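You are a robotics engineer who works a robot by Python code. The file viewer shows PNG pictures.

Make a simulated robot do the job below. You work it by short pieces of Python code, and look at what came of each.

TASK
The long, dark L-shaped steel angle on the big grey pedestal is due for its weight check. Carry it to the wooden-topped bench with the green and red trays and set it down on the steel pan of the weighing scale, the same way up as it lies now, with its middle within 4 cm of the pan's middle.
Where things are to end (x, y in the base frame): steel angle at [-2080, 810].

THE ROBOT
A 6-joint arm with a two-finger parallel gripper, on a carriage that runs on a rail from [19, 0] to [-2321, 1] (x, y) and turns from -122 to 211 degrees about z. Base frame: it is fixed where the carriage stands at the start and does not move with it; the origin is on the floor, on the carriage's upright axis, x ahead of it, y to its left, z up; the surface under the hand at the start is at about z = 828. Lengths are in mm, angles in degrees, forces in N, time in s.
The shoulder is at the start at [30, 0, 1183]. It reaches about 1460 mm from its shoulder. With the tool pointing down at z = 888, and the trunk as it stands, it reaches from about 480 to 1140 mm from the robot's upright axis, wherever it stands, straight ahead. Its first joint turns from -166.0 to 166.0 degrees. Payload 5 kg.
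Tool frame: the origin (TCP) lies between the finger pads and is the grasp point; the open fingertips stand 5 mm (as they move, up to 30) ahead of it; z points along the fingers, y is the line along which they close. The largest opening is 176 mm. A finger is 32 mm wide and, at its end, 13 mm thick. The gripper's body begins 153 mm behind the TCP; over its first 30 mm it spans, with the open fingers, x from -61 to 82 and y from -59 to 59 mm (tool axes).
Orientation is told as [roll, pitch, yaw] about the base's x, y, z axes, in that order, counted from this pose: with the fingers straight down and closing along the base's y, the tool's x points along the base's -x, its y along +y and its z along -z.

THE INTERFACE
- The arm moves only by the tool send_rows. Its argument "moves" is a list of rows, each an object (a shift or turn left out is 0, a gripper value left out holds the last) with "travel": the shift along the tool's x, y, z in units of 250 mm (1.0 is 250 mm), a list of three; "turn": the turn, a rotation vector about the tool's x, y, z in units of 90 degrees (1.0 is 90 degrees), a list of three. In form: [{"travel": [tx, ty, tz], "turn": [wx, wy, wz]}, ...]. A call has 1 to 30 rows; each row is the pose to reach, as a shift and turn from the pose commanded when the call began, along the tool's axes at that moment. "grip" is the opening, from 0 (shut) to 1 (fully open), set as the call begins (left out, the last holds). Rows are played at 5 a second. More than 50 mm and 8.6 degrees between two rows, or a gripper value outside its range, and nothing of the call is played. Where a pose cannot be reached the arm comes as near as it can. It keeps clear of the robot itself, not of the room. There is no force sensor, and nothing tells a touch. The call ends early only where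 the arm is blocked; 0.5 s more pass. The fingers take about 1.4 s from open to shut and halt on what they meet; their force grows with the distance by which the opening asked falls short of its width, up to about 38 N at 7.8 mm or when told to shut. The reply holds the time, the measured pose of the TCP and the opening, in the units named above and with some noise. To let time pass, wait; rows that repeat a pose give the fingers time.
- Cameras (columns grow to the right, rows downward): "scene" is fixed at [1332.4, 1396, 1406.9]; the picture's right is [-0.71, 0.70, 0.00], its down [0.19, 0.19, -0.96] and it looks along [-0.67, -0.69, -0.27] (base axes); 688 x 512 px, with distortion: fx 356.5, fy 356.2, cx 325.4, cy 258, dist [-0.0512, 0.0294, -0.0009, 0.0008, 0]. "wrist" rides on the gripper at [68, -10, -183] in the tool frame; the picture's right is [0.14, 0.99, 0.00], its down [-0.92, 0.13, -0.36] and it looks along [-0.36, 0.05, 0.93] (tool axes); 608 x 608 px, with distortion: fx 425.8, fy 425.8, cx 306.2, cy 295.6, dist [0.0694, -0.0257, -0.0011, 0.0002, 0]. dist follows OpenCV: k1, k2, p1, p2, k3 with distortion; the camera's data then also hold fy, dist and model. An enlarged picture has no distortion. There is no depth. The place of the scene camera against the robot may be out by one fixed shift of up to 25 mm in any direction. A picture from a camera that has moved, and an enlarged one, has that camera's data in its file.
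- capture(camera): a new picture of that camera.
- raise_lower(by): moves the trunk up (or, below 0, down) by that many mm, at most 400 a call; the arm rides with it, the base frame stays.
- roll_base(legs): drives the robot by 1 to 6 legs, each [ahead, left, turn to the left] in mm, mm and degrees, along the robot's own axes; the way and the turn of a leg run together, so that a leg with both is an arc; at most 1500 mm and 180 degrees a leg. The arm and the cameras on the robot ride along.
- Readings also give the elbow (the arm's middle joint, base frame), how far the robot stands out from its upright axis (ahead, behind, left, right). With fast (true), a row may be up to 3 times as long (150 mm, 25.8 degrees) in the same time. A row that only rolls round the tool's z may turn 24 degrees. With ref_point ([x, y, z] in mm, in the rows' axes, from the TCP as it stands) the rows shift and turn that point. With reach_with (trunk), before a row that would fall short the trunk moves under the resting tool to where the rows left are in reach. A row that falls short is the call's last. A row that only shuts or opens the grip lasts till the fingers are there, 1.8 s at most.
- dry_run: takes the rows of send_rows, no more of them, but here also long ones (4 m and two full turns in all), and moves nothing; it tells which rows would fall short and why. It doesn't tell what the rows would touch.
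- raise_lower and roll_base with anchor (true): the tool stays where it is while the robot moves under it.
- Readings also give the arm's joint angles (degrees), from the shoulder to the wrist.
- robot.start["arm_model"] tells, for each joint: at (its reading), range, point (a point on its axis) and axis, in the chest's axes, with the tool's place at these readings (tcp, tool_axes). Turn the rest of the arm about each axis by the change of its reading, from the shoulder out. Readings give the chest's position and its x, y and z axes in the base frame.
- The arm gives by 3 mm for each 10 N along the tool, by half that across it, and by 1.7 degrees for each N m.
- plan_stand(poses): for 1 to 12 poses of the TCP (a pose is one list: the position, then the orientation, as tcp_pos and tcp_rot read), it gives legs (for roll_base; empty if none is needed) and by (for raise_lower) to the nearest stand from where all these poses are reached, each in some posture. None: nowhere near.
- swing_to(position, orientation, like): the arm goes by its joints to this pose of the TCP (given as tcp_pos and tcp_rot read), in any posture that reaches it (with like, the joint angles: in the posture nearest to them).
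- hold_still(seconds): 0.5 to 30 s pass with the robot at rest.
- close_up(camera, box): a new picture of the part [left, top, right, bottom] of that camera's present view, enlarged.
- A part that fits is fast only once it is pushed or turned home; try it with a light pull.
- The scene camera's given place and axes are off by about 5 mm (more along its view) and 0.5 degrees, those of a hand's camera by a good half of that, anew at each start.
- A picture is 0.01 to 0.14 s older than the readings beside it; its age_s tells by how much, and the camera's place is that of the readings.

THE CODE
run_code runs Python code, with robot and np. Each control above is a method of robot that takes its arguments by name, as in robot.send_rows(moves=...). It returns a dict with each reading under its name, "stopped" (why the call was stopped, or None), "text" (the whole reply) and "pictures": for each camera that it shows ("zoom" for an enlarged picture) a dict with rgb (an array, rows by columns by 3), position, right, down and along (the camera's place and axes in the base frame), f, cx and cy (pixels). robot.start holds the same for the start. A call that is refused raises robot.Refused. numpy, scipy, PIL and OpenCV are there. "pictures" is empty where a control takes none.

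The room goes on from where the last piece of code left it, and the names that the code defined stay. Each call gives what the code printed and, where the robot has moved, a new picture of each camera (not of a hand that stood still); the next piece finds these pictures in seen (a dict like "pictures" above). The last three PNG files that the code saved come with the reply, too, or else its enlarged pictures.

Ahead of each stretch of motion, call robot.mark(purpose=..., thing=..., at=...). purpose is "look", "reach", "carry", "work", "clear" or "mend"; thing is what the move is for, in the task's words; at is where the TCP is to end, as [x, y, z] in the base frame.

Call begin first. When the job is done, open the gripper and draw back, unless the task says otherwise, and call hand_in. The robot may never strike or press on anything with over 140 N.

Request:
begin()

```text
The code runs in /workdir/runs/start0.
t: 0.0
tcp_pos: [720.3, 58.6, 1094.4]
tcp_rot: [0.0, 0.1, 0.0]
opening: 176.1
joint angles: [-4.8, 27.3, 0.0, 109.5, 0.0, 43.2, 4.8]
elbow: [366.8, 31.6, 1738.9]
trunk travel left (down, up): [-150.0, 200.0]
robot x, y, heading: [0.0, -1.3, -0.1]
stands out: [781.0, 2552.0, 341.0, 247.0]
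chest position: [0.2, -1.5, 1183.1]
chest axes: [[1.0, 0.0, 0.0], [0.0, 1.0, 0.0], [0.0, 0.0, 1.0]]
at 0 s; pictures: scene, wrist
```

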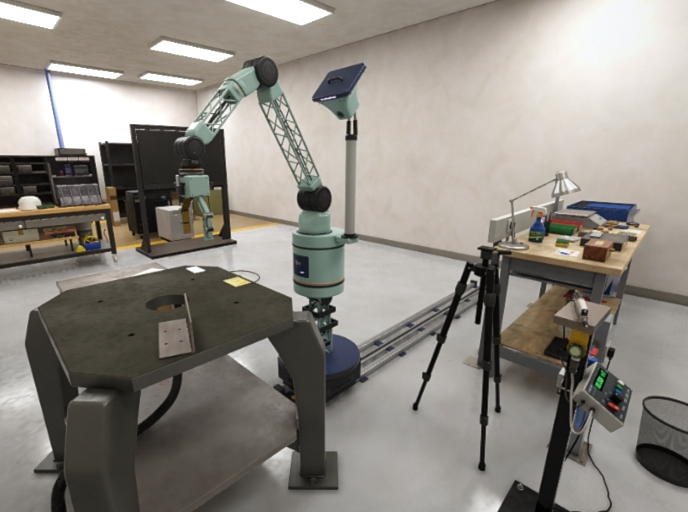

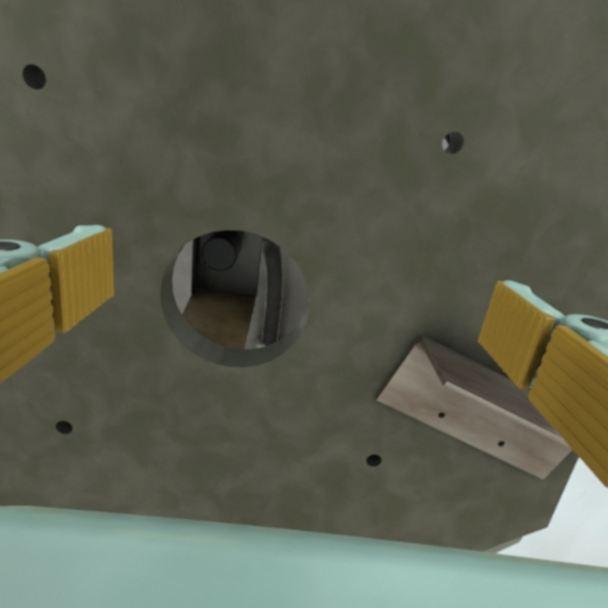

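```python
import json, cv2
from PIL import Image
s=robot.start
for k,v in s.items():
    if k!='pictures': print(k, v)
for c,p in s['pictures'].items():
    print(c,{k:v for k,v in p.items() if k!='rgb'})
z1=robot.close_up(camera='scene',box=[125,265,235,375])
z2=robot.close_up(camera='scene',box=[490,160,670,300])
z3=robot.close_up(camera='wrist',box=[360,290,608,520])
for z in (z1,z2,z3): print({k:v for k,v in z['pictures']['zoom'].items() if k!='rgb'}, z['pictures']['zoom']['rgb'].shape)
```

```text
stopped None
text t: 0.0
tcp_pos: [720.3, 58.6, 1094.4]
tcp_rot: [0.0, 0.1, 0.0]
opening: 176.1
joint angles: [-4.8, 27.3, 0.0, 109.5, 0.0, 43.2, 4.8]
elbow: [366.8, 31.6, 1738.9]
trunk travel left (down, up): [-150.0, 200.0]
robot x, y, heading: [0.0, -1.3, -0.1]
stands out: [781.0, 2552.0, 341.0, 247.0]
chest position: [0.2, -1.5, 1183.1]
chest axes: [[1.0, 0.0, 0.0], [0.0, 1.0, 0.0], [0.0, 0.0, 1.0]]
t 0.0
tcp_pos [720.3, 58.6, 1094.4]
tcp_rot [0.0, 0.1, 0.0]
opening 176.1
joint angles [-4.8, 27.3, 0.0, 109.5, 0.0, 43.2, 4.8]
elbow [366.8, 31.6, 1738.9]
trunk travel left (down, up) [-150.0, 200.0]
robot x, y, heading [0.0, -1.3, -0.1]
stands out [781.0, 2552.0, 341.0, 247.0]
chest position [0.2, -1.5, 1183.1]
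chest axes [[1.0, 0.0, 0.0], [0.0, 1.0, 0.0], [0.0, 0.0, 1.0]]
arm_model {'at': [-4.84, 27.29, 0.0, 109.52, -0.01, 43.19, 4.84], 'range': [[-164.0, 164.0], [-84.0, 118.0], [0.0, 0.0], [2.0, 147.0], [-164.0, 164.0], [-115.0, 115.0], [-172.0, 172.0]], 'point': [[30.0, 0.0, -178.0], [30.0, 0.0, 0.0], [119.1, 7.5, 173.2], [366.7, 28.5, 556.6], [502.0, 40.0, 477.7], [720.1, 58.5, 244.4], [720.1, 58.5, 174.4]], 'axis': [[0.0, 0.0, -1.0], [-0.0844, 0.9964, 0.0], [0.0, 0.0, 0.0], [-0.0844, 0.9964, 0.0], [0.6819, 0.0578, -0.7291], [-0.0845, 0.9964, -0.0001], [0.0, -0.0001, -1.0]], 'slides': [False, False, False, False, False, False, False], 'tcp': [720.1, 58.5, -88.6], 'tool_axes': [[-1.0, -0.0001, 0.0], [-0.0001, 1.0, -0.0001], [0.0, -0.0001, -1.0]]}
scene {'position': array([1332.4, 1396. , 1406.9]), 'right': array([-0.7134,  0.7008,  0.    ]), 'down': array([ 0.1913,  0.1948, -0.962 ]), 'along': array([-0.6742, -0.6862, -0.273 ]), 'f': 356.5, 'cx': 325.4, 'cy': 258.0, 'fy': 356.2, 'dist': array([-0.0512,  0.0294, -0.0009,  0.0008,  0.    ]), 'model': 'radial', 'age_s': 0.103}
wrist {'position': array([ 653.6,   49. , 1277.6]), 'right': array([-0.1381,  0.9904,  0.0011]), 'down': array([0.9233, 0.1283, 0.3622]), 'along': array([ 0.3585,  0.0512, -0.9321]), 'f': 425.8, 'cx': 306.2, 'cy': 295.6, 'fy': 425.8, 'dist': array([ 0.0694, -0.0257, -0.0011,  0.0002,  0.    ]), 'model': 'radial', 'age_s': 0.114}
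{'position': array([1332.4, 1396. , 1406.9]), 'right': array([-0.7134,  0.7008,  0.    ]), 'down': array([ 0.1913,  0.1948, -0.962 ]), 'along': array([-0.6742, -0.6862, -0.273 ]), 'f': 1617.1, 'cx': 1012.9, 'cy': -32.2, 'age_s': 0.103} (510, 688, 3)
{'position': array([1332.4, 1396. , 1406.9]), 'right': array([-0.7134,  0.7008,  0.    ]), 'down': array([ 0.1913,  0.1948, -0.962 ]), 'along': array([-0.6742, -0.6862, -0.273 ]), 'f': 1270.4, 'cx': -578.5, 'cy': 355.4, 'age_s': 0.103} (510, 688, 3)
{'position': array([ 653.6,   49. , 1277.6]), 'right': array([-0.1381,  0.9904,  0.0011]), 'down': array([0.9233, 0.1283, 0.3622]), 'along': array([ 0.3585,  0.0512, -0.9321]), 'f': 1075.4, 'cx': -133.8, 'cy': 32.0, 'age_s': 0.114} (608, 608, 3)
at 0 s; pictures: 002_zoom.png, 003_zoom.png, 004_zoom.png
```

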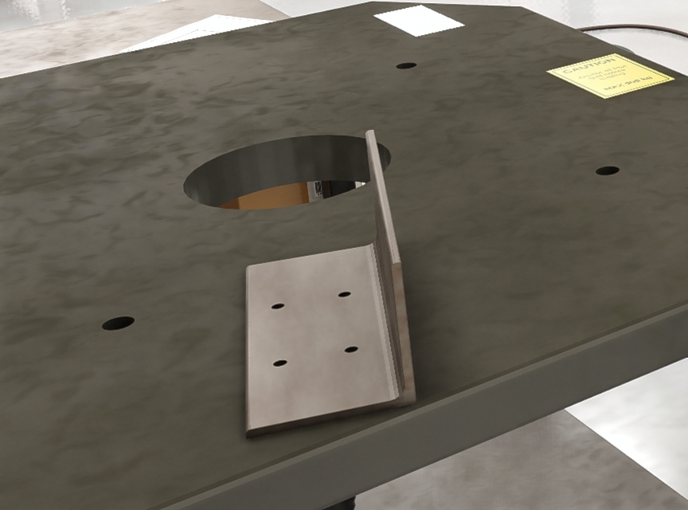

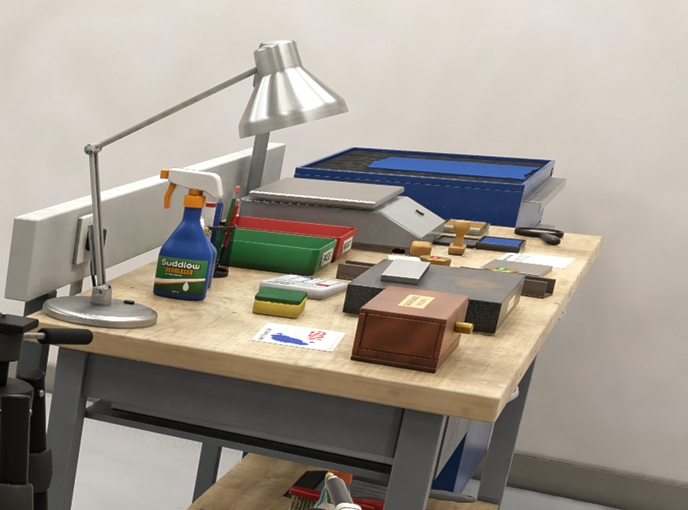

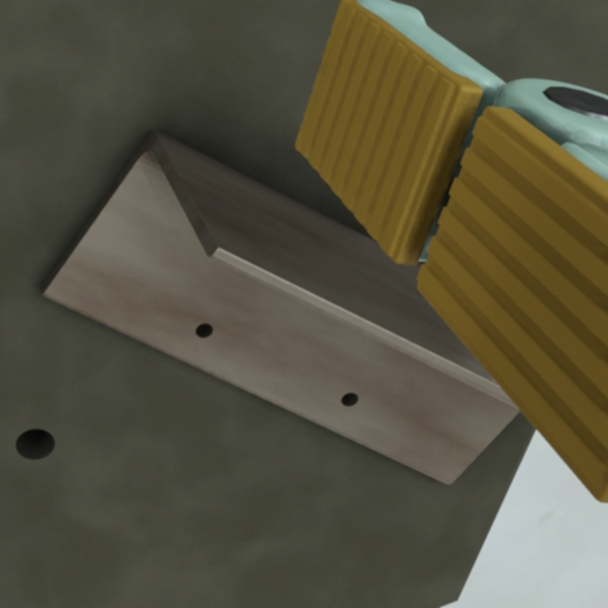

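```python
def ray(p,u,v):
    if 'dist' in p and p.get('dist') is not None:
        K=np.array([[p['f'],0,p['cx']],[0,p.get('fy',p['f']),p['cy']],[0,0,1]])
        x,y=cv2.undistortPoints(np.array([[[u,v]]],float),K,np.array(p['dist'],float))[0,0]
    else:
        x,y=(u-p['cx'])/p['f'],(v-p['cy'])/p['f']
    d=np.array(p['right'])*x+np.array(p['down'])*y+np.array(p['along'])
    return np.array(p['position'],float),d/np.linalg.norm(d)
def onz(p,u,v,z):
    o,d=ray(p,u,v); return o+d*(z-o[2])/d[2]
def tri(*obs):
    A=np.zeros((3,3));b=np.zeros(3);R=[ray(*o) for o in obs]
    for o,d in R:
        M=np.eye(3)-np.outer(d,d);A+=M;b+=M@o
    X=np.linalg.solve(A,b)
    return X,[round(float(np.linalg.norm(np.cross(X-o,d))),1) for o,d in R]
def proj(p,X):
    X=np.array(X,float)-p['position']; c=np.array([X@p['right'],X@p['down'],X@p['along']])
    if 'dist' in p and p.get('dist') is not None:
        K=np.array([[p['f'],0,p['cx']],[0,p.get('fy',p['f']),p['cy']],[0,0,1]])
        return cv2.projectPoints(c[None],np.zeros(3),np.zeros(3),K,np.array(p['dist'],float))[0][0,0]
    return np.array([p['cx']+p['f']*c[0]/c[2],p['cy']+p['f']*c[1]/c[2]])
np.set_printoptions(precision=1,suppress=True)
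S1=z1['pictures']['zoom'];S2=z2['pictures']['zoom'];W1=z3['pictures']['zoom']
for n,a,b in [('top far',(371,131),(216,252)),('flat far',(247,266),(46,291)),('flat near',(247,430),(451,484)),('h1',(278,306),(204,330)),('h2',(280,363),(350,399)),('tablehole',(118,323),(35,444))]:
    print(n,tri((S1,*a),(W1,*b)))
print('wrist at z')
for n,b,z in [('flat far',(44,294),828),('flat near',(451,484),834),('outer far',(158,131),828),('tablehole',(35,444),828)]:
    print(n,onz(W1,*b,z))
for n,a,z in [('near outer',(416,402),828),('near flat',(247,437),828),('tablehole',(118,323),828)]:
    print(n,onz(S1,*a,z))
z4=robot.close_up(camera='scene',box=[545,195,625,255])
z5=robot.close_up(camera='scene',box=[400,130,688,512])
z6=robot.close_up(camera='scene',box=[150,20,400,300])
```

```text
top far (array([858.3, 205.5, 937.9]), [5.6, 5.6])
flat far (array([950.2, 174.2, 841.7]), [8.2, 8.2])
flat near (array([1037.3,  408.7,  840.9]), [6.5, 6.5])
h1 (array([959.5, 255.6, 842.2]), [6.4, 6.4])
h2 (array([990.2, 339.2, 841.8]), [6.3, 6.3])
tablehole (array([1048.2,  189.8,  834.9]), [7.7, 7.7])
wrist at z
flat far [952.4 180.2 828. ]
flat near [1035.8  415.4  834. ]
outer far [856.8 215.  828. ]
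tablehole [1045.  194.  828.]
near outer [940.7 423.5 828. ]
near flat [1038.   387.8  828. ]
tablehole [1048.6  163.3  828. ]
at 0 s; pictures: 005_zoom.png, 006_zoom.png, 007_zoom.png
```

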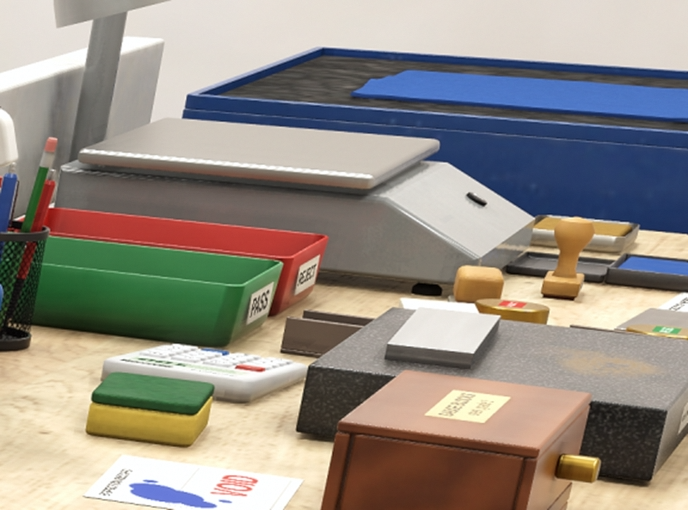

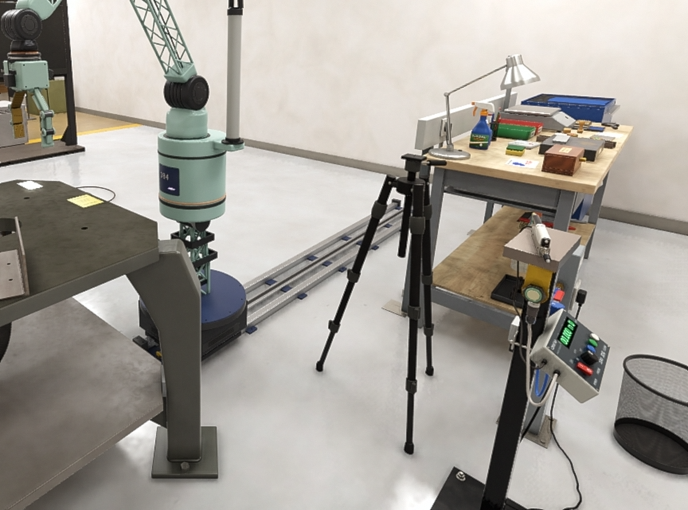

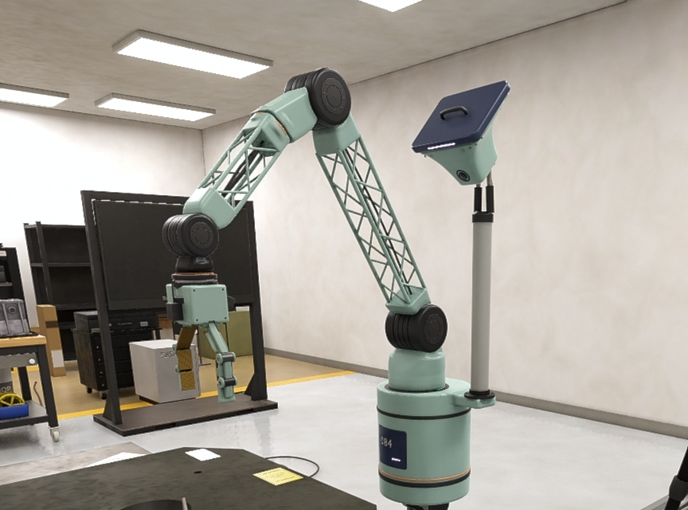

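```python
S4=z4['pictures']['zoom'];S5=z5['pictures']['zoom'];S6=z6['pictures']['zoom']
def big(z,name,k=2):
    im=Image.fromarray(z['pictures']['zoom']['rgb']); im=im.resize((im.width*k,im.height*k),Image.LANCZOS); im.save(name)
z7=robot.close_up(camera='scene',box=[485,165,600,265]); big(z7,'a.png')
z8=robot.close_up(camera='scene',box=[455,235,655,470]); big(z8,'b.png')
z9=robot.close_up(camera='scene',box=[165,165,245,250]); big(z9,'c.png')
S7=z7['pictures']['zoom'];S8=z8['pictures']['zoom'];S9=z9['pictures']['zoom']
for z in range(900,1100,20): print(z,onz(S4,260,150,z))
```

```text
900 [-2785.4   673.1   900. ]
920 [-2622.9   701.6   920. ]
940 [-2460.4   730.2   940. ]
960 [-2298.    758.7   960. ]
980 [-2135.5   787.2   980. ]
1000 [-1973.    815.7  1000. ]
1020 [-1810.6   844.2  1020. ]
1040 [-1648.1   872.8  1040. ]
1060 [-1485.6   901.3  1060. ]
1080 [-1323.2   929.8  1080. ]
at 0 s; pictures: a.png, b.png, c.png
```

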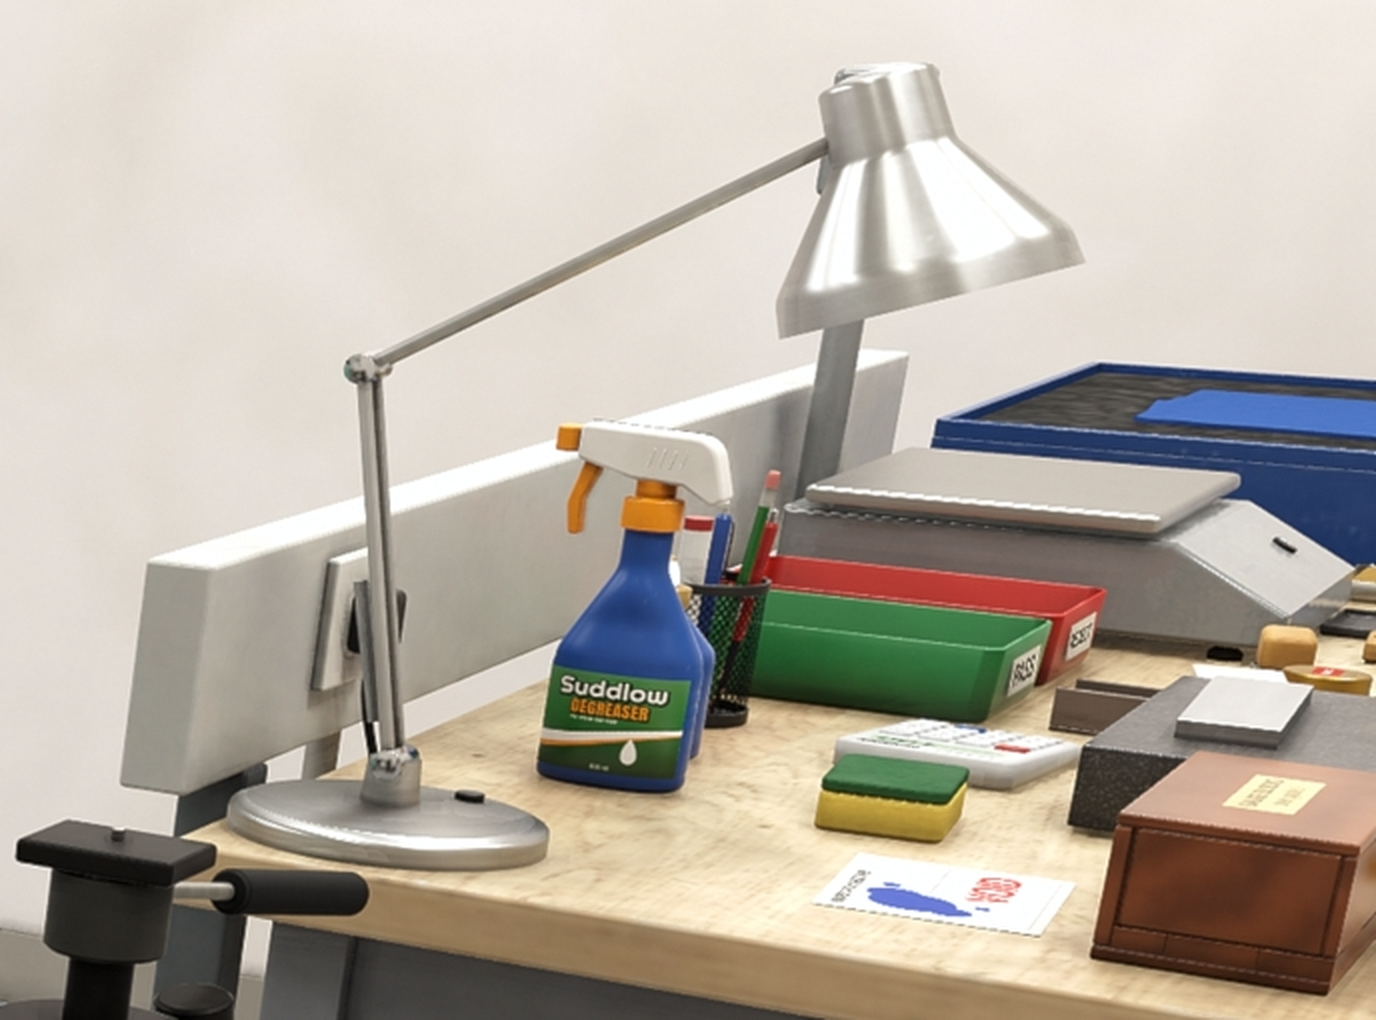

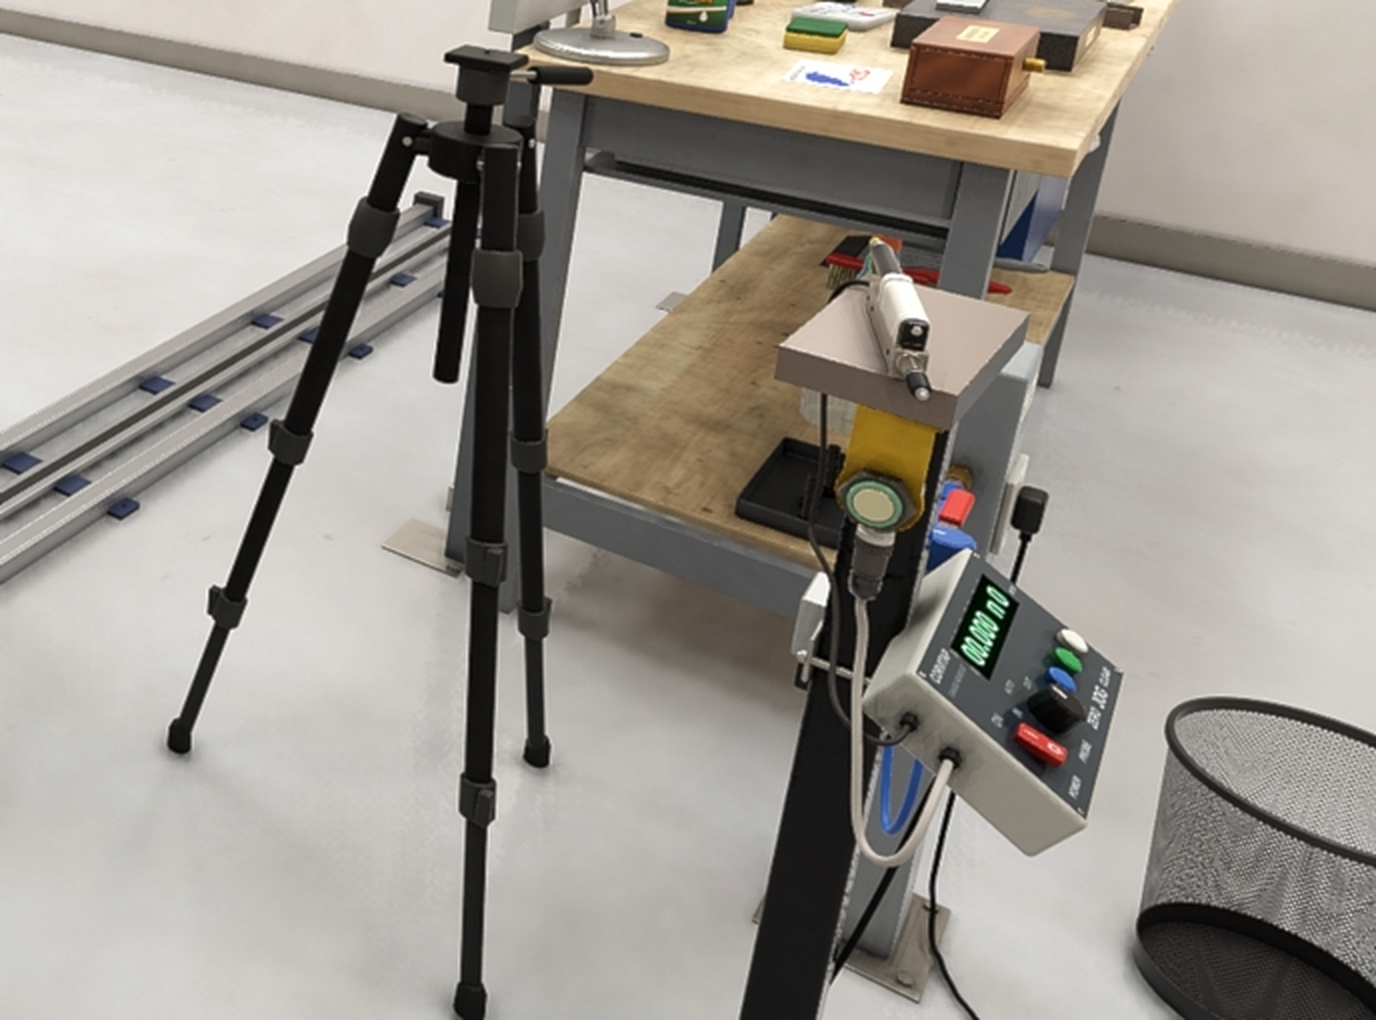

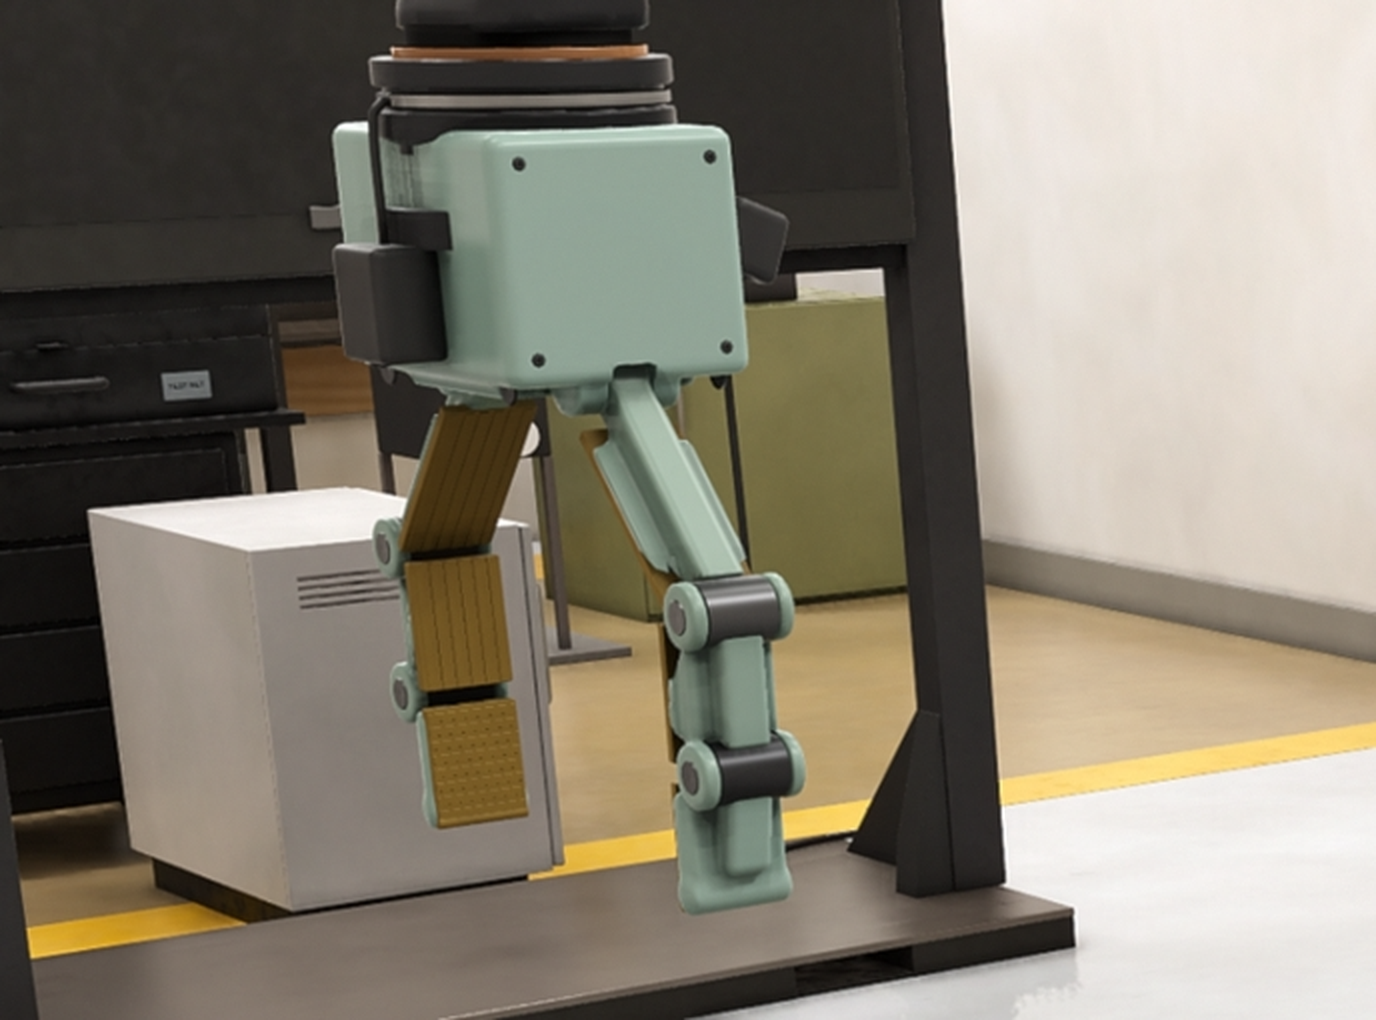

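```python
def onx(p,u,v,x):
    o,d=ray(p,u,v); return o+d*(x-o[0])/d[0]
def ony(p,u,v,y):
    o,d=ray(p,u,v); return o+d*(y-o[1])/d[1]
for n,a in [('legNL',(500,610)),('legNR',(885,958)),('legFR',(1045,387)),('post',(455,565)),('tri1',(178,748)),('tri2',(537,762)),('tri3',(470,1018)),('railend',(430,220))]:
    print(n,onz(S8,a[0]/2,a[1]/2,0))
for z in (820,840,860,880,900):
    print(z,'NRcorner',onz(S2,497,400,z),'FR',onz(S2,602,236,z),'NL',onz(S7,190/2,838/2,z),'lampbase',onz(S7,390/2,830/2,z),'scalefoot',onz(S4,427,294,z))
print('column', [onx(S7,840/2,v/2,-2080) for v in (470,325,200,65)])
print('pan corners z=985',[onz(S4,*a,985) for a in [(78,152),(372,178),(439,142),(165,118)]])
W0=s['pictures']['wrist'];S0=s['pictures']['scene']
for n,w,a in [('hA',(374,460),(118,323)),('hB',(34,76),(405,66)),('hC',(453,142),(607,171))]:
    print(n,onz(W0,*w,828),onz(S1,*a,828))
za=robot.close_up(camera='scene',box=[540,165,590,215]); big(za,'a.png')
zb=robot.close_up(camera='wrist',box=[370,320,500,450]); big(zb,'b.png')
zc=robot.close_up(camera='wrist',box=[480,380,608,508]); big(zc,'c.png')
```

```text
legNL [-881.5  707.5    0. ]
legNR [-519.7 1276.6    0. ]
legFR [-2448.9  1183.4     0. ]
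post [-954.3  607.1    0. ]
tri1 [-250.9  526.     0. ]
tri2 [-569.9  877.6    0. ]
tri3 [-103.8  979.2    0. ]
railend [-2515.3  -112.4     0. ]
820 NRcorner [-1100.   1231.3   820. ] FR [-3023.4  1224.7   820. ] NL [-1125.3   537.1   820. ] lampbase [-1245.7   624.    820. ] scalefoot [-2386.    906.8   820. ]
840 NRcorner [-1017.1  1236.9   840. ] FR [-2875.   1230.5   840. ] NL [-1041.6   566.4   840. ] lampbase [-1157.8   650.3   840. ] scalefoot [-2259.3   923.5   840. ]
860 NRcorner [-934.3 1242.5  860. ] FR [-2726.5  1236.3   860. ] NL [-957.8  595.7  860. ] lampbase [-1070.    676.6   860. ] scalefoot [-2132.6   940.1   860. ]
880 NRcorner [-851.4 1248.2  880. ] FR [-2578.1  1242.2   880. ] NL [-874.1  624.9  880. ] lampbase [-982.1  702.9  880. ] scalefoot [-2005.9   956.8   880. ]
900 NRcorner [-768.5 1253.8  900. ] FR [-2429.7  1248.    900. ] NL [-790.3  654.2  900. ] lampbase [-894.3  729.2  900. ] scalefoot [-1879.2   973.5   900. ]
column [array([-2080. ,   670.4,   986.1]), array([-2080. ,   652.2,  1102.3]), array([-2080. ,   636.8,  1201.3]), array([-2080. ,   620.3,  1306.9])]
pan corners z=985 [array([-1955.5,   675.5,   985. ]), array([-1964.4,   905. ,   985. ]), array([-2282.1,   904.6,   985. ]), array([-2289.3,   673.9,   985. ])]
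hA [1044.4  194.2  828. ] [1048.6  163.3  828. ]
hB [ 647.2 -203.4  828. ] [ 643.5 -242.1  828. ]
hC [646.9 193.9 828. ] [640.  164.9 828. ]
at 0 s; pictures: a.png, b.png, c.png
```

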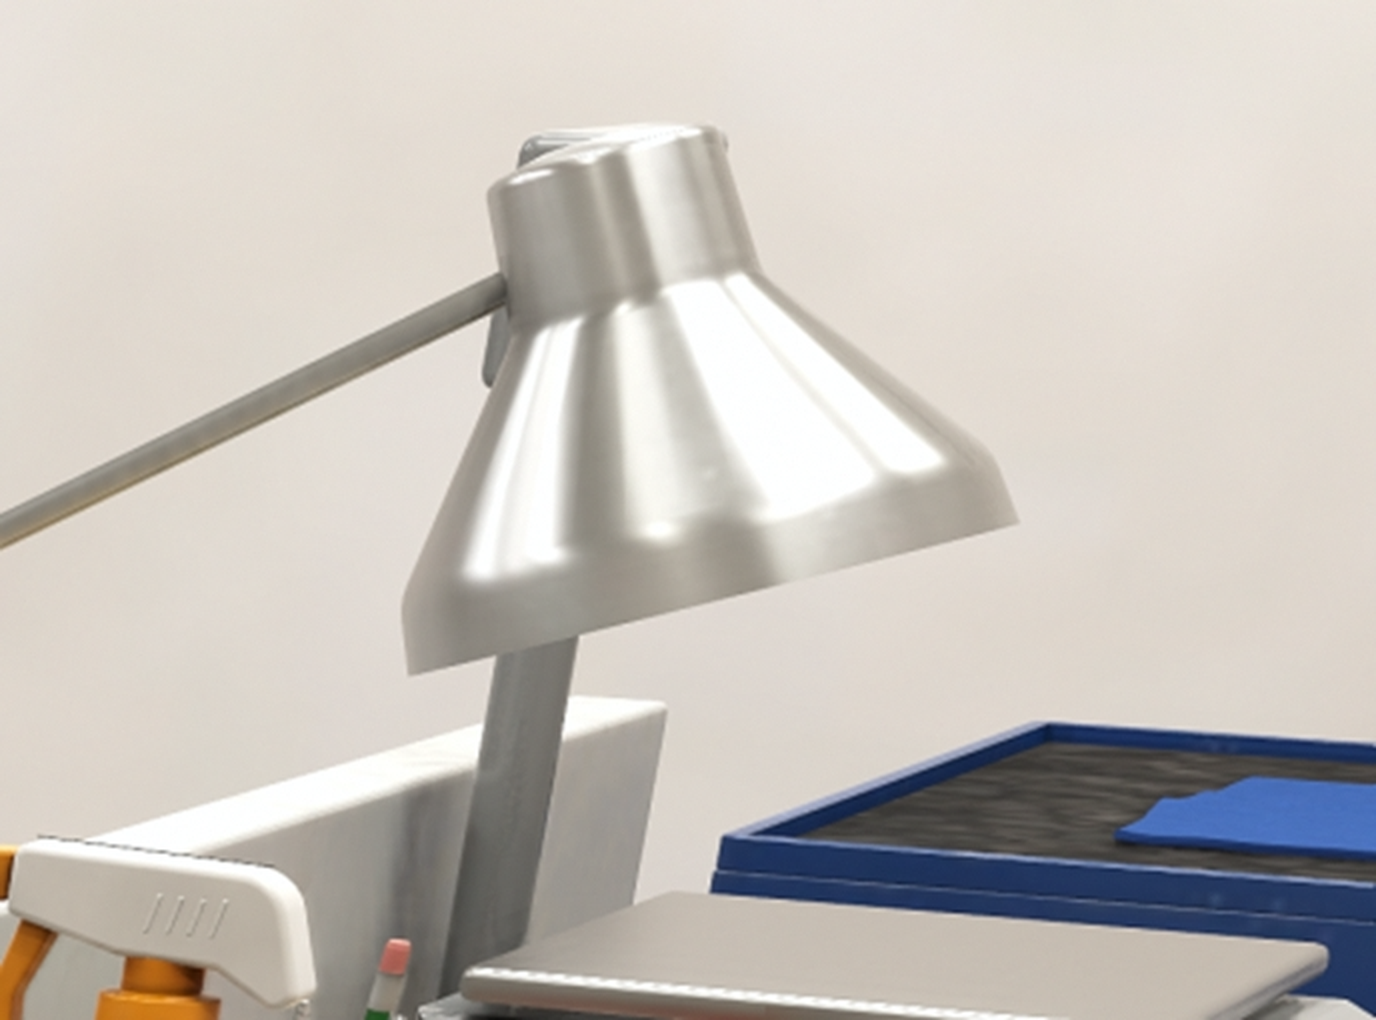

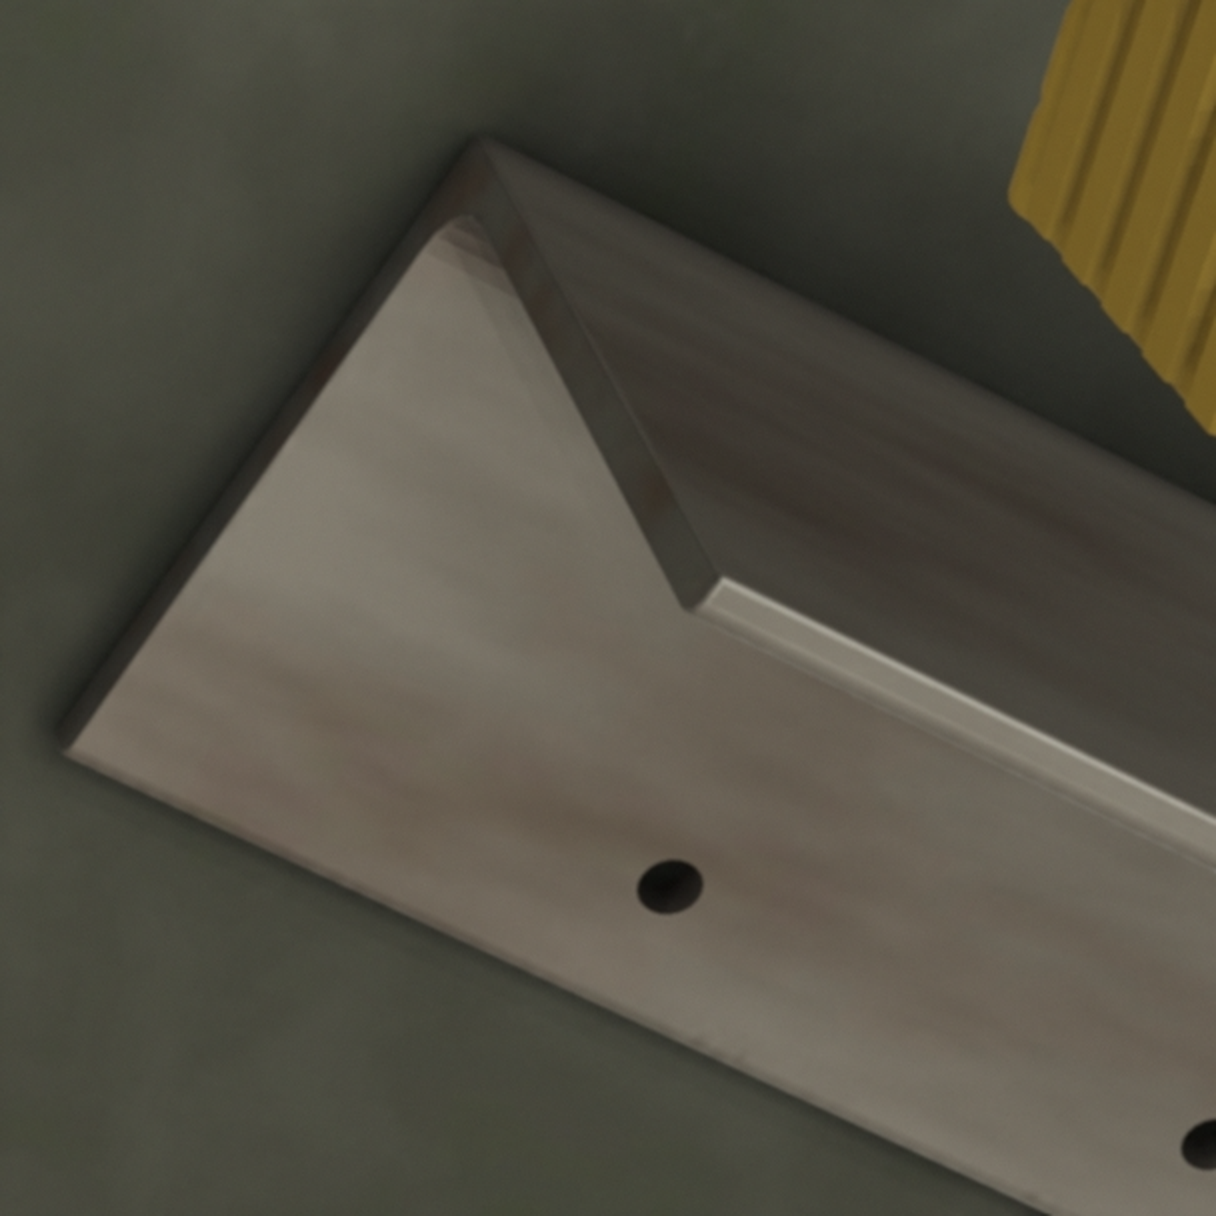

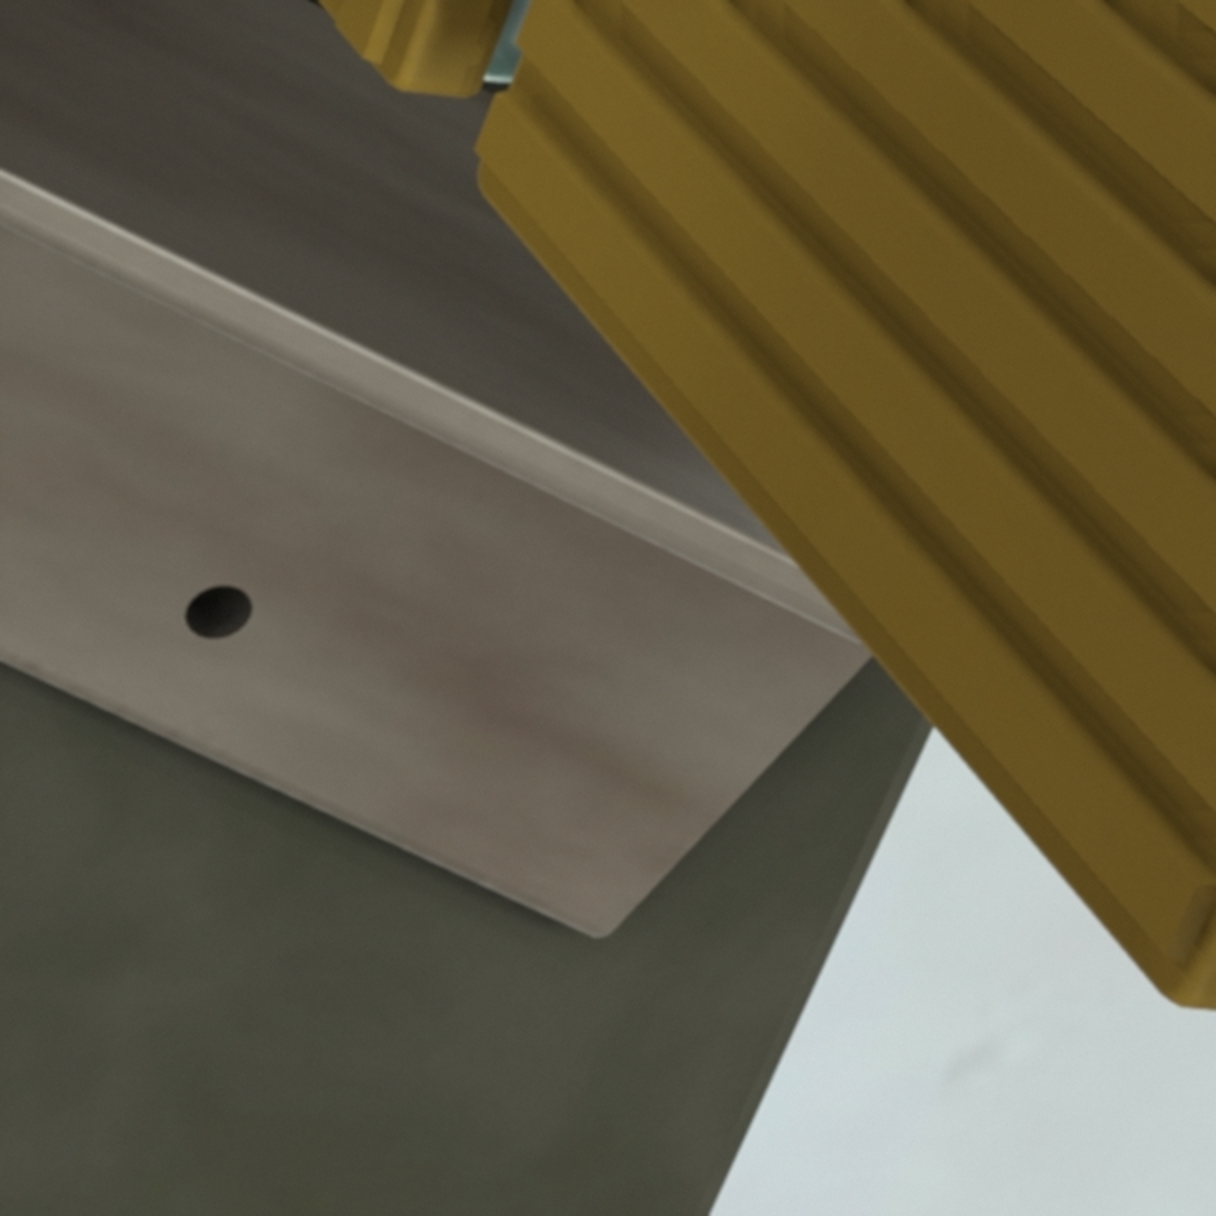

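```python
from scipy.spatial.transform import Rotation as Rot
from scipy.optimize import least_squares
B=zb['pictures']['zoom'];C=zc['pictures']['zoom']
def mdl(q):
    x,y,a,L,Wd,H,t=q; a=np.radians(a); e=np.array([np.cos(a),np.sin(a),0]); n=np.array([np.sin(a),-np.cos(a),0]); o=np.array([x,y,828.]); u=np.array([0,0,1.])
    return lambda l,w,h:o+e*l+n*w+u*h
def res(q):
    P=mdl(q);x,y,a,L,Wd,H,t=q;r=[]
    for p,X,uv in [(B,P(0,0,0),(483,135)),(B,P(0,0,H),(724,578)),(B,P(0,t,H-2),(690,612)),(B,P(0,Wd,t-1),(67,750)),(C,P(L,Wd,t-1),(602,941))]:
        r+=list(proj(p,X)-np.array(uv)/2)
    # top outer edge line in C
    for uv in [(0,172),(780,555)]:
        a_,b_=proj(C,P(0,0,H)),proj(C,P(L,0,H)); d=(b_-a_)/np.linalg.norm(b_-a_); w=np.array(uv)/2-a_; r.append(d[0]*w[1]-d[1]*w[0])
    return r
f=least_squares(res,[857,215,70,250,100,100,6]); q=f.x; print(q,np.array(res(q)))
P=mdl(q); G=P(q[3]/2,q[6]/2,0); print('grasp xy',G)
print('holes',onz(B,335,443,828+q[6]),onz(C,109.5,306,828+q[6]), 'mid',P(q[3]/2,q[4]/2,0))
R0=np.diag([-1.,1,-1])
def Rof(rpy): return Rot.from_euler('xyz',rpy,degrees=True).as_matrix()@R0
def rows_for(p0,r0,poses):
    Rc=Rof(r0);out=[]
    for p,r in poses:
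        out.append({'travel':list(map(float,Rc.T@(np.array(p,float)-p0)/250)),'turn':list(map(float,Rot.from_matrix(Rc.T@Rof(r)).as_rotvec(degrees=True)/90))})
    return out
p0=np.array(s['tcp_pos']);r0=[0,0,0]
print(robot.dry_run(moves=rows_for(p0,r0,[([G[0],G[1],1000],[0,0,70.5]),([G[0],G[1],880],[0,0,70.5]),([G[0],G[1],1000],[0,0,70.5]),([700,200,1300],[0,0,0]),([600,0,1470],[0,0,-90]),([857,0,1470],[0,0,-90]),([857,0,1040],[0,0,-90])]))['text'])
print(robot.plan_stand(poses=[[-2080,600,1470,0,0,0],[-2080,857,1450,0,0,0],[-2080,857,1040,0,0,0]]))
```

```text
[856.5 212.7  69.6 253.8  99.  100.2   5.8] [-1.4  0.8  1.7  0.3 -0.8 -0.6 -0.1  0.2  0.1 -0.2  0.9 -0.5]
grasp xy [903.4 330.6 828. ]
holes [958.6 261.5 833.8] [989.8 345.9 833.8] mid [947.1 314.3 828. ]
every row is in reach
{'stopped': None, 'text': 'legs: None\nby: None', 'legs': None, 'by': None, 'pictures': {}}
at 0 s; pictures: scene, wrist
```

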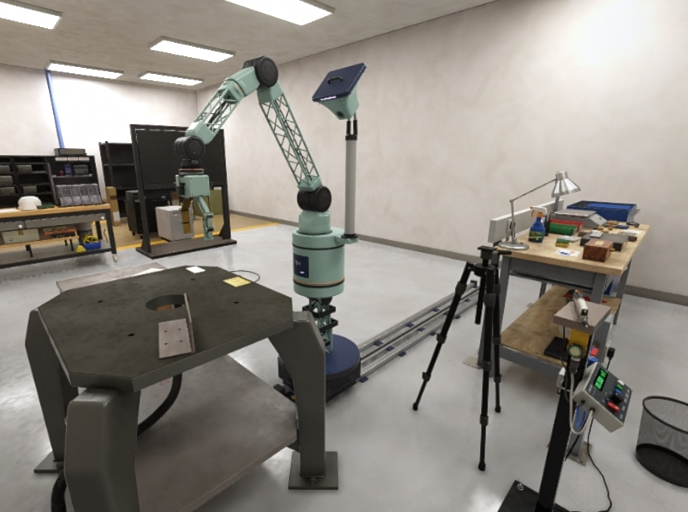

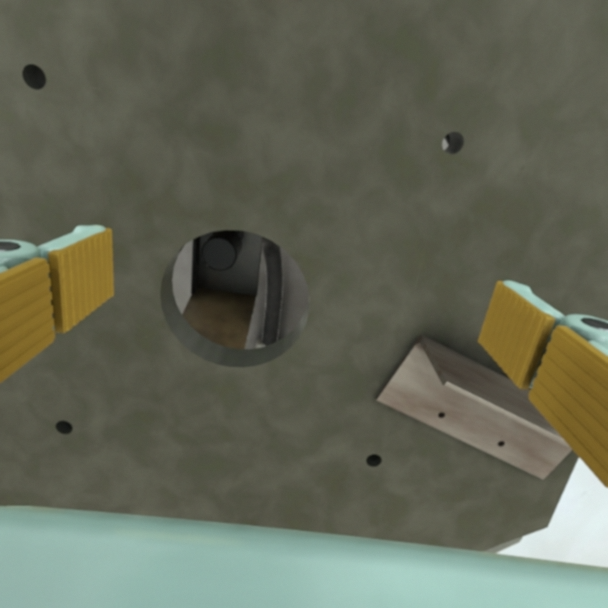

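```python
for ps in ([[-2080,857,1040,0,0,0]],[[-2080,857,1450,0,0,0]],[[-1000,857,1040,0,0,0]]):
    print(robot.plan_stand(poses=ps)['text'])
cmd={'p':np.array([720.1,58.5,1094.4]),'r':np.array([0,0,0.])}
from scipy.interpolate import PchipInterpolator
def path(way,step=40,astep=7.0,n=None,ease=True):
    # way: list of [x,y,z,roll,pitch,yaw]; smooth curve from the commanded pose, eased at both ends
    Wp=np.array([np.r_[cmd['p'],cmd['r']]]+[np.array(w,float) for w in way])
    def cost(A): 
        d=np.diff(A,axis=0); return np.maximum(np.linalg.norm(d[:,:3],axis=1)/step,np.linalg.norm(d[:,3:],axis=1)/astep)
    t=np.r_[0,np.cumsum(cost(Wp))]
    D=PchipInterpolator(t,Wp)(np.linspace(0,t[-1],600)) if len(Wp)>2 else np.linspace(Wp[0],Wp[1],600)
    c=np.r_[0,np.cumsum(cost(D))]
    k=2 if ease else 0
    if n is None: n=int(np.ceil(c[-1]))+k
    w=np.ones(n)
    if ease and n>=5: w[0]=w[-1]=1/3; w[1]=w[-2]=2/3
    sN=np.cumsum(w)/w.sum()*c[-1]
    return np.array([[np.interp(x,c,D[:,j]) for j in range(6)] for x in sN])
def go(way,grip=None,dry=False,**kw):
    Pp=path(way,**kw); rows=rows_for(cmd['p'],cmd['r'],[(a[:3],a[3:]) for a in Pp])
    if dry: return len(rows),robot.dry_run(moves=rows)['text']
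    a={'moves':rows}
    if grip is not None: a['grip']=grip
    r=robot.send_rows(**a)
    cmd['p']=Pp[-1,:3].copy();cmd['r']=Pp[-1,3:].copy()
    print(len(rows),'rows; stopped',r['stopped']);print(r['text']);return r
robot.mark(purpose='reach',thing='steel angle',at=[float(G[0]),float(G[1]),880.])
r=go([[G[0]-25,G[1]-35,1040,0,0,62],[G[0],G[1],990,0,0,69.6]],grip=0.4)
```

```text
legs: None
by: None
legs: None
by: None
legs: [[-750.2, 0.4, 0.0]]
by: 100.0
13 rows; stopped None
t: 3.1
tcp_pos: [903.3, 330.3, 989.9]
tcp_rot: [0.2, 0.0, 69.7]
opening: 70.4
joint angles: [-20.6, 50.2, 0.0, 75.8, 0.1, 54.1, -49.1]
elbow: [525.2, 185.7, 1566.0]
joints allow a turn about the tool's z of: [220.0, -120.0]
trunk travel left (down, up): [-150.0, 200.0]
robot x, y, heading: [0.0, -1.3, -0.1]
stands out: [973.0, 2551.0, 392.0, 247.0]
chest position: [0.1, -1.5, 1183.1]
chest axes: [[1.0, -0.0001, 0.0001], [0.0001, 1.0, 0.0001], [-0.0001, -0.0001, 1.0]]
at 3 s; pictures: scene, wrist
```

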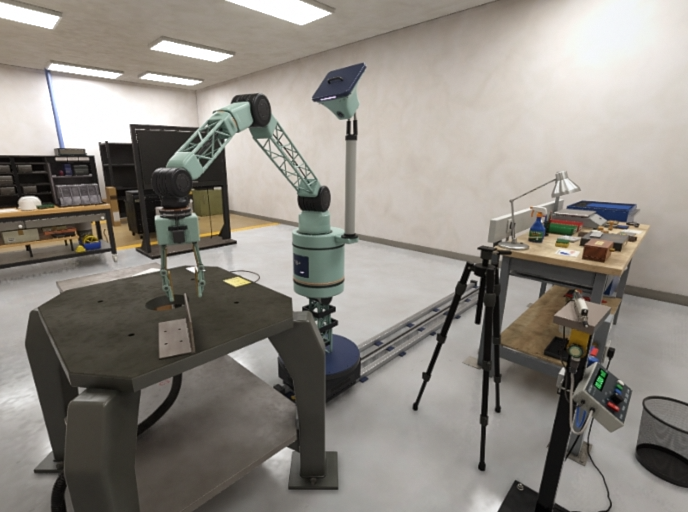

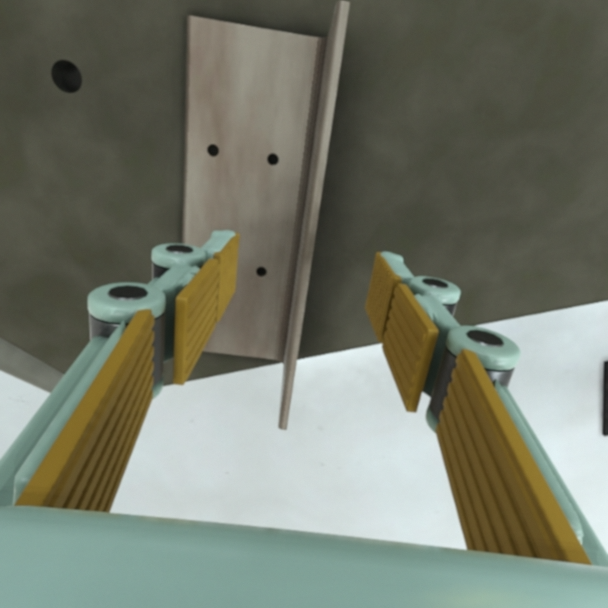

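```python
W2=seen['wrist']
for n,X in [('top0',P(0,3,100)),('topL',P(q[3],3,100)),('flat0',P(0,99,5)),('h1',[958.6,261.5,833.8])]: print(n,proj(W2,X))
print('top0',tri((W2,344,1.5),(B,707/2,594/2)),'flat0',tri((W2,189,15),(B,67/2,375)),'h1',tri((W2,213,150),(B,335,443)),'hA',tri((W2,66.5,76),(W0,374,460)))
a_=onz(W2,344,1.5,928);b_=onz(W2,283.5,429,928);print(a_,b_,(a_+b_)/2,np.linalg.norm(a_-b_),np.degrees(np.arctan2(*(b_-a_)[1::-1])))
print(onz(W2,273,159,834),onz(W2,261.5,271.5,834))
zz=robot.close_up(camera='scene',box=[130,230,240,370]); big(zz,'a.png')
```

```text
top0 [347.2  -0.7]
topL [283.5 429.9]
flat0 [192.3  14. ]
h1 [216.2 149. ]
top0 (array([860.3, 212. , 925.7]), [0.5, 0.5]) flat0 (array([951.3, 178.3, 830.9]), [0.9, 0.9]) h1 (array([961.1, 262.3, 831.1]), [0.9, 0.9]) hA (array([1048.1,  194.5,  825.4]), [1.3, 1.3])
[860.9 212.1 928. ] [947.6 448.8 928. ] [904.2 330.4 928. ] 252.04029684291473 69.88280715026895
[919.  277.2 834. ] [950.  361.3 834. ]
at 3 s; pictures: a.png
```

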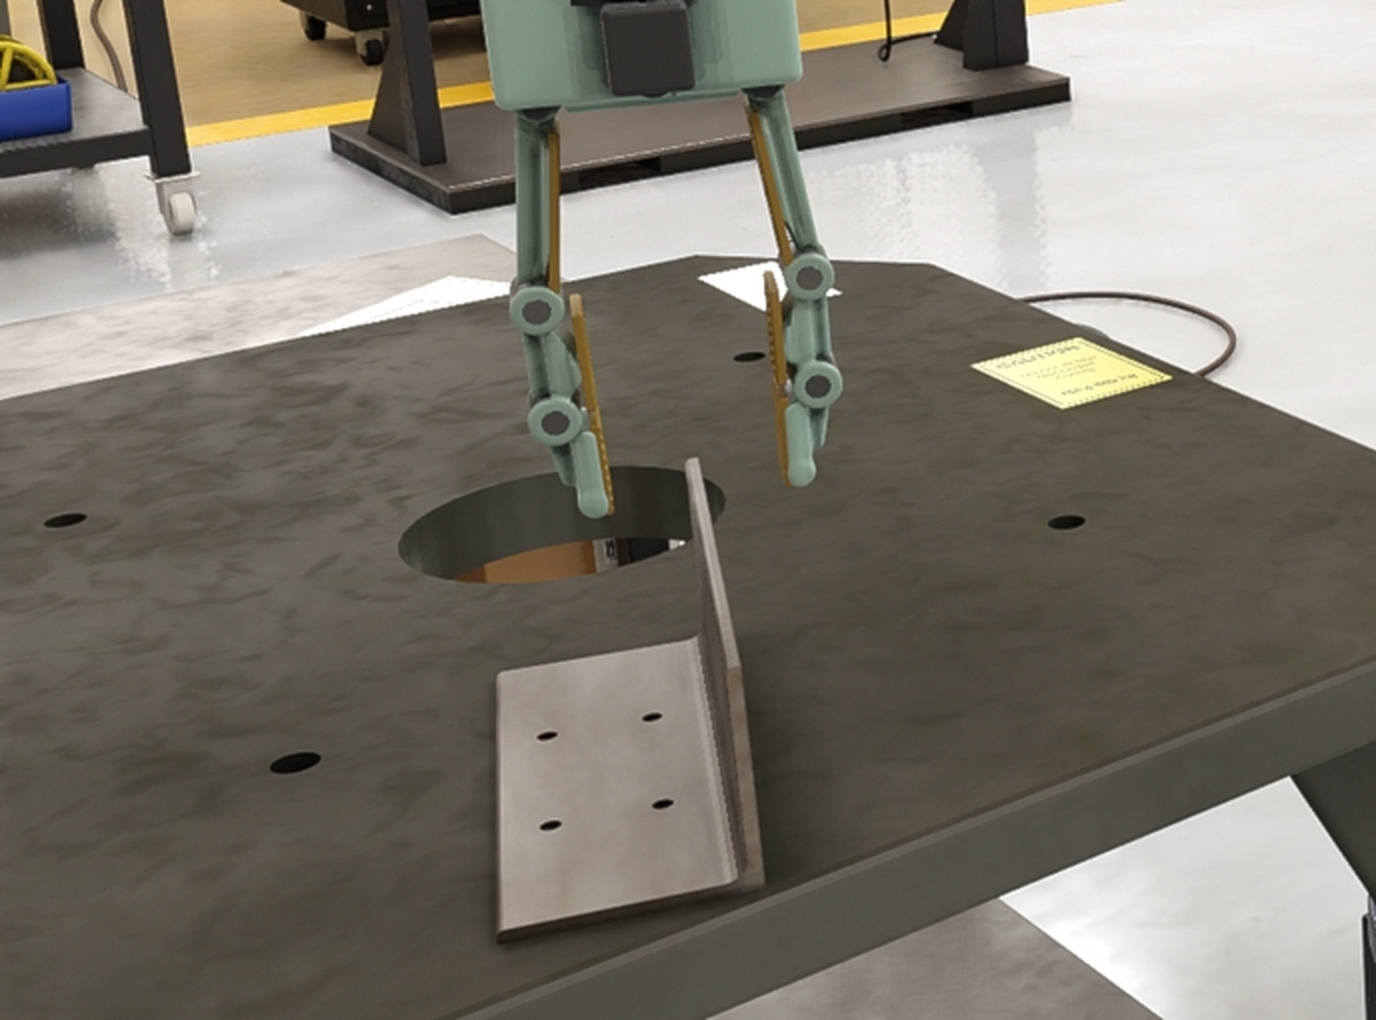

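```python
robot.mark(purpose='reach',thing='steel angle',at=[904.5,331.,880.])
r=go([[904.5,331,880,0,0,69.8]],step=32)
r=robot.send_rows(moves=[{'travel':[0,0,0],'turn':[0,0,0]}],grip=0.0);print(r['text'])
grasp=r
zz=robot.close_up(camera='scene',box=[130,250,240,370]); big(zz,'a.png')
```

```text
6 rows; stopped None
t: 4.8
tcp_pos: [905.0, 329.4, 880.6]
tcp_rot: [0.2, -0.1, 69.6]
opening: 70.4
joint angles: [-20.6, 56.3, 0.0, 77.5, 0.3, 46.2, -49.2]
elbow: [557.3, 198.7, 1506.4]
joints allow a turn about the tool's z of: [220.0, -120.0]
trunk travel left (down, up): [-150.0, 200.0]
robot x, y, heading: [0.0, -1.3, -0.1]
stands out: [975.0, 2551.0, 393.0, 247.0]
chest position: [0.2, -1.6, 1183.1]
chest axes: [[1.0, 0.0, 0.0], [0.0, 1.0, 0.0001], [0.0, -0.0001, 1.0]]
t: 5.9
tcp_pos: [903.2, 332.1, 880.3]
tcp_rot: [0.5, 0.0, 69.7]
opening: 6.4
joint angles: [-20.7, 56.3, 0.0, 77.6, 0.5, 46.4, -49.3]
elbow: [560.1, 201.7, 1506.2]
joints allow a turn about the tool's z of: [220.0, -120.0]
trunk travel left (down, up): [-150.0, 200.0]
robot x, y, heading: [-0.1, -1.3, -0.1]
stands out: [974.0, 2551.0, 394.0, 247.0]
chest position: [-0.1, -1.4, 1183.1]
chest axes: [[1.0, 0.0003, 0.0002], [-0.0003, 1.0, -0.0001], [-0.0002, 0.0001, 1.0]]
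at 6 s; pictures: scene, wrist, a.png
```

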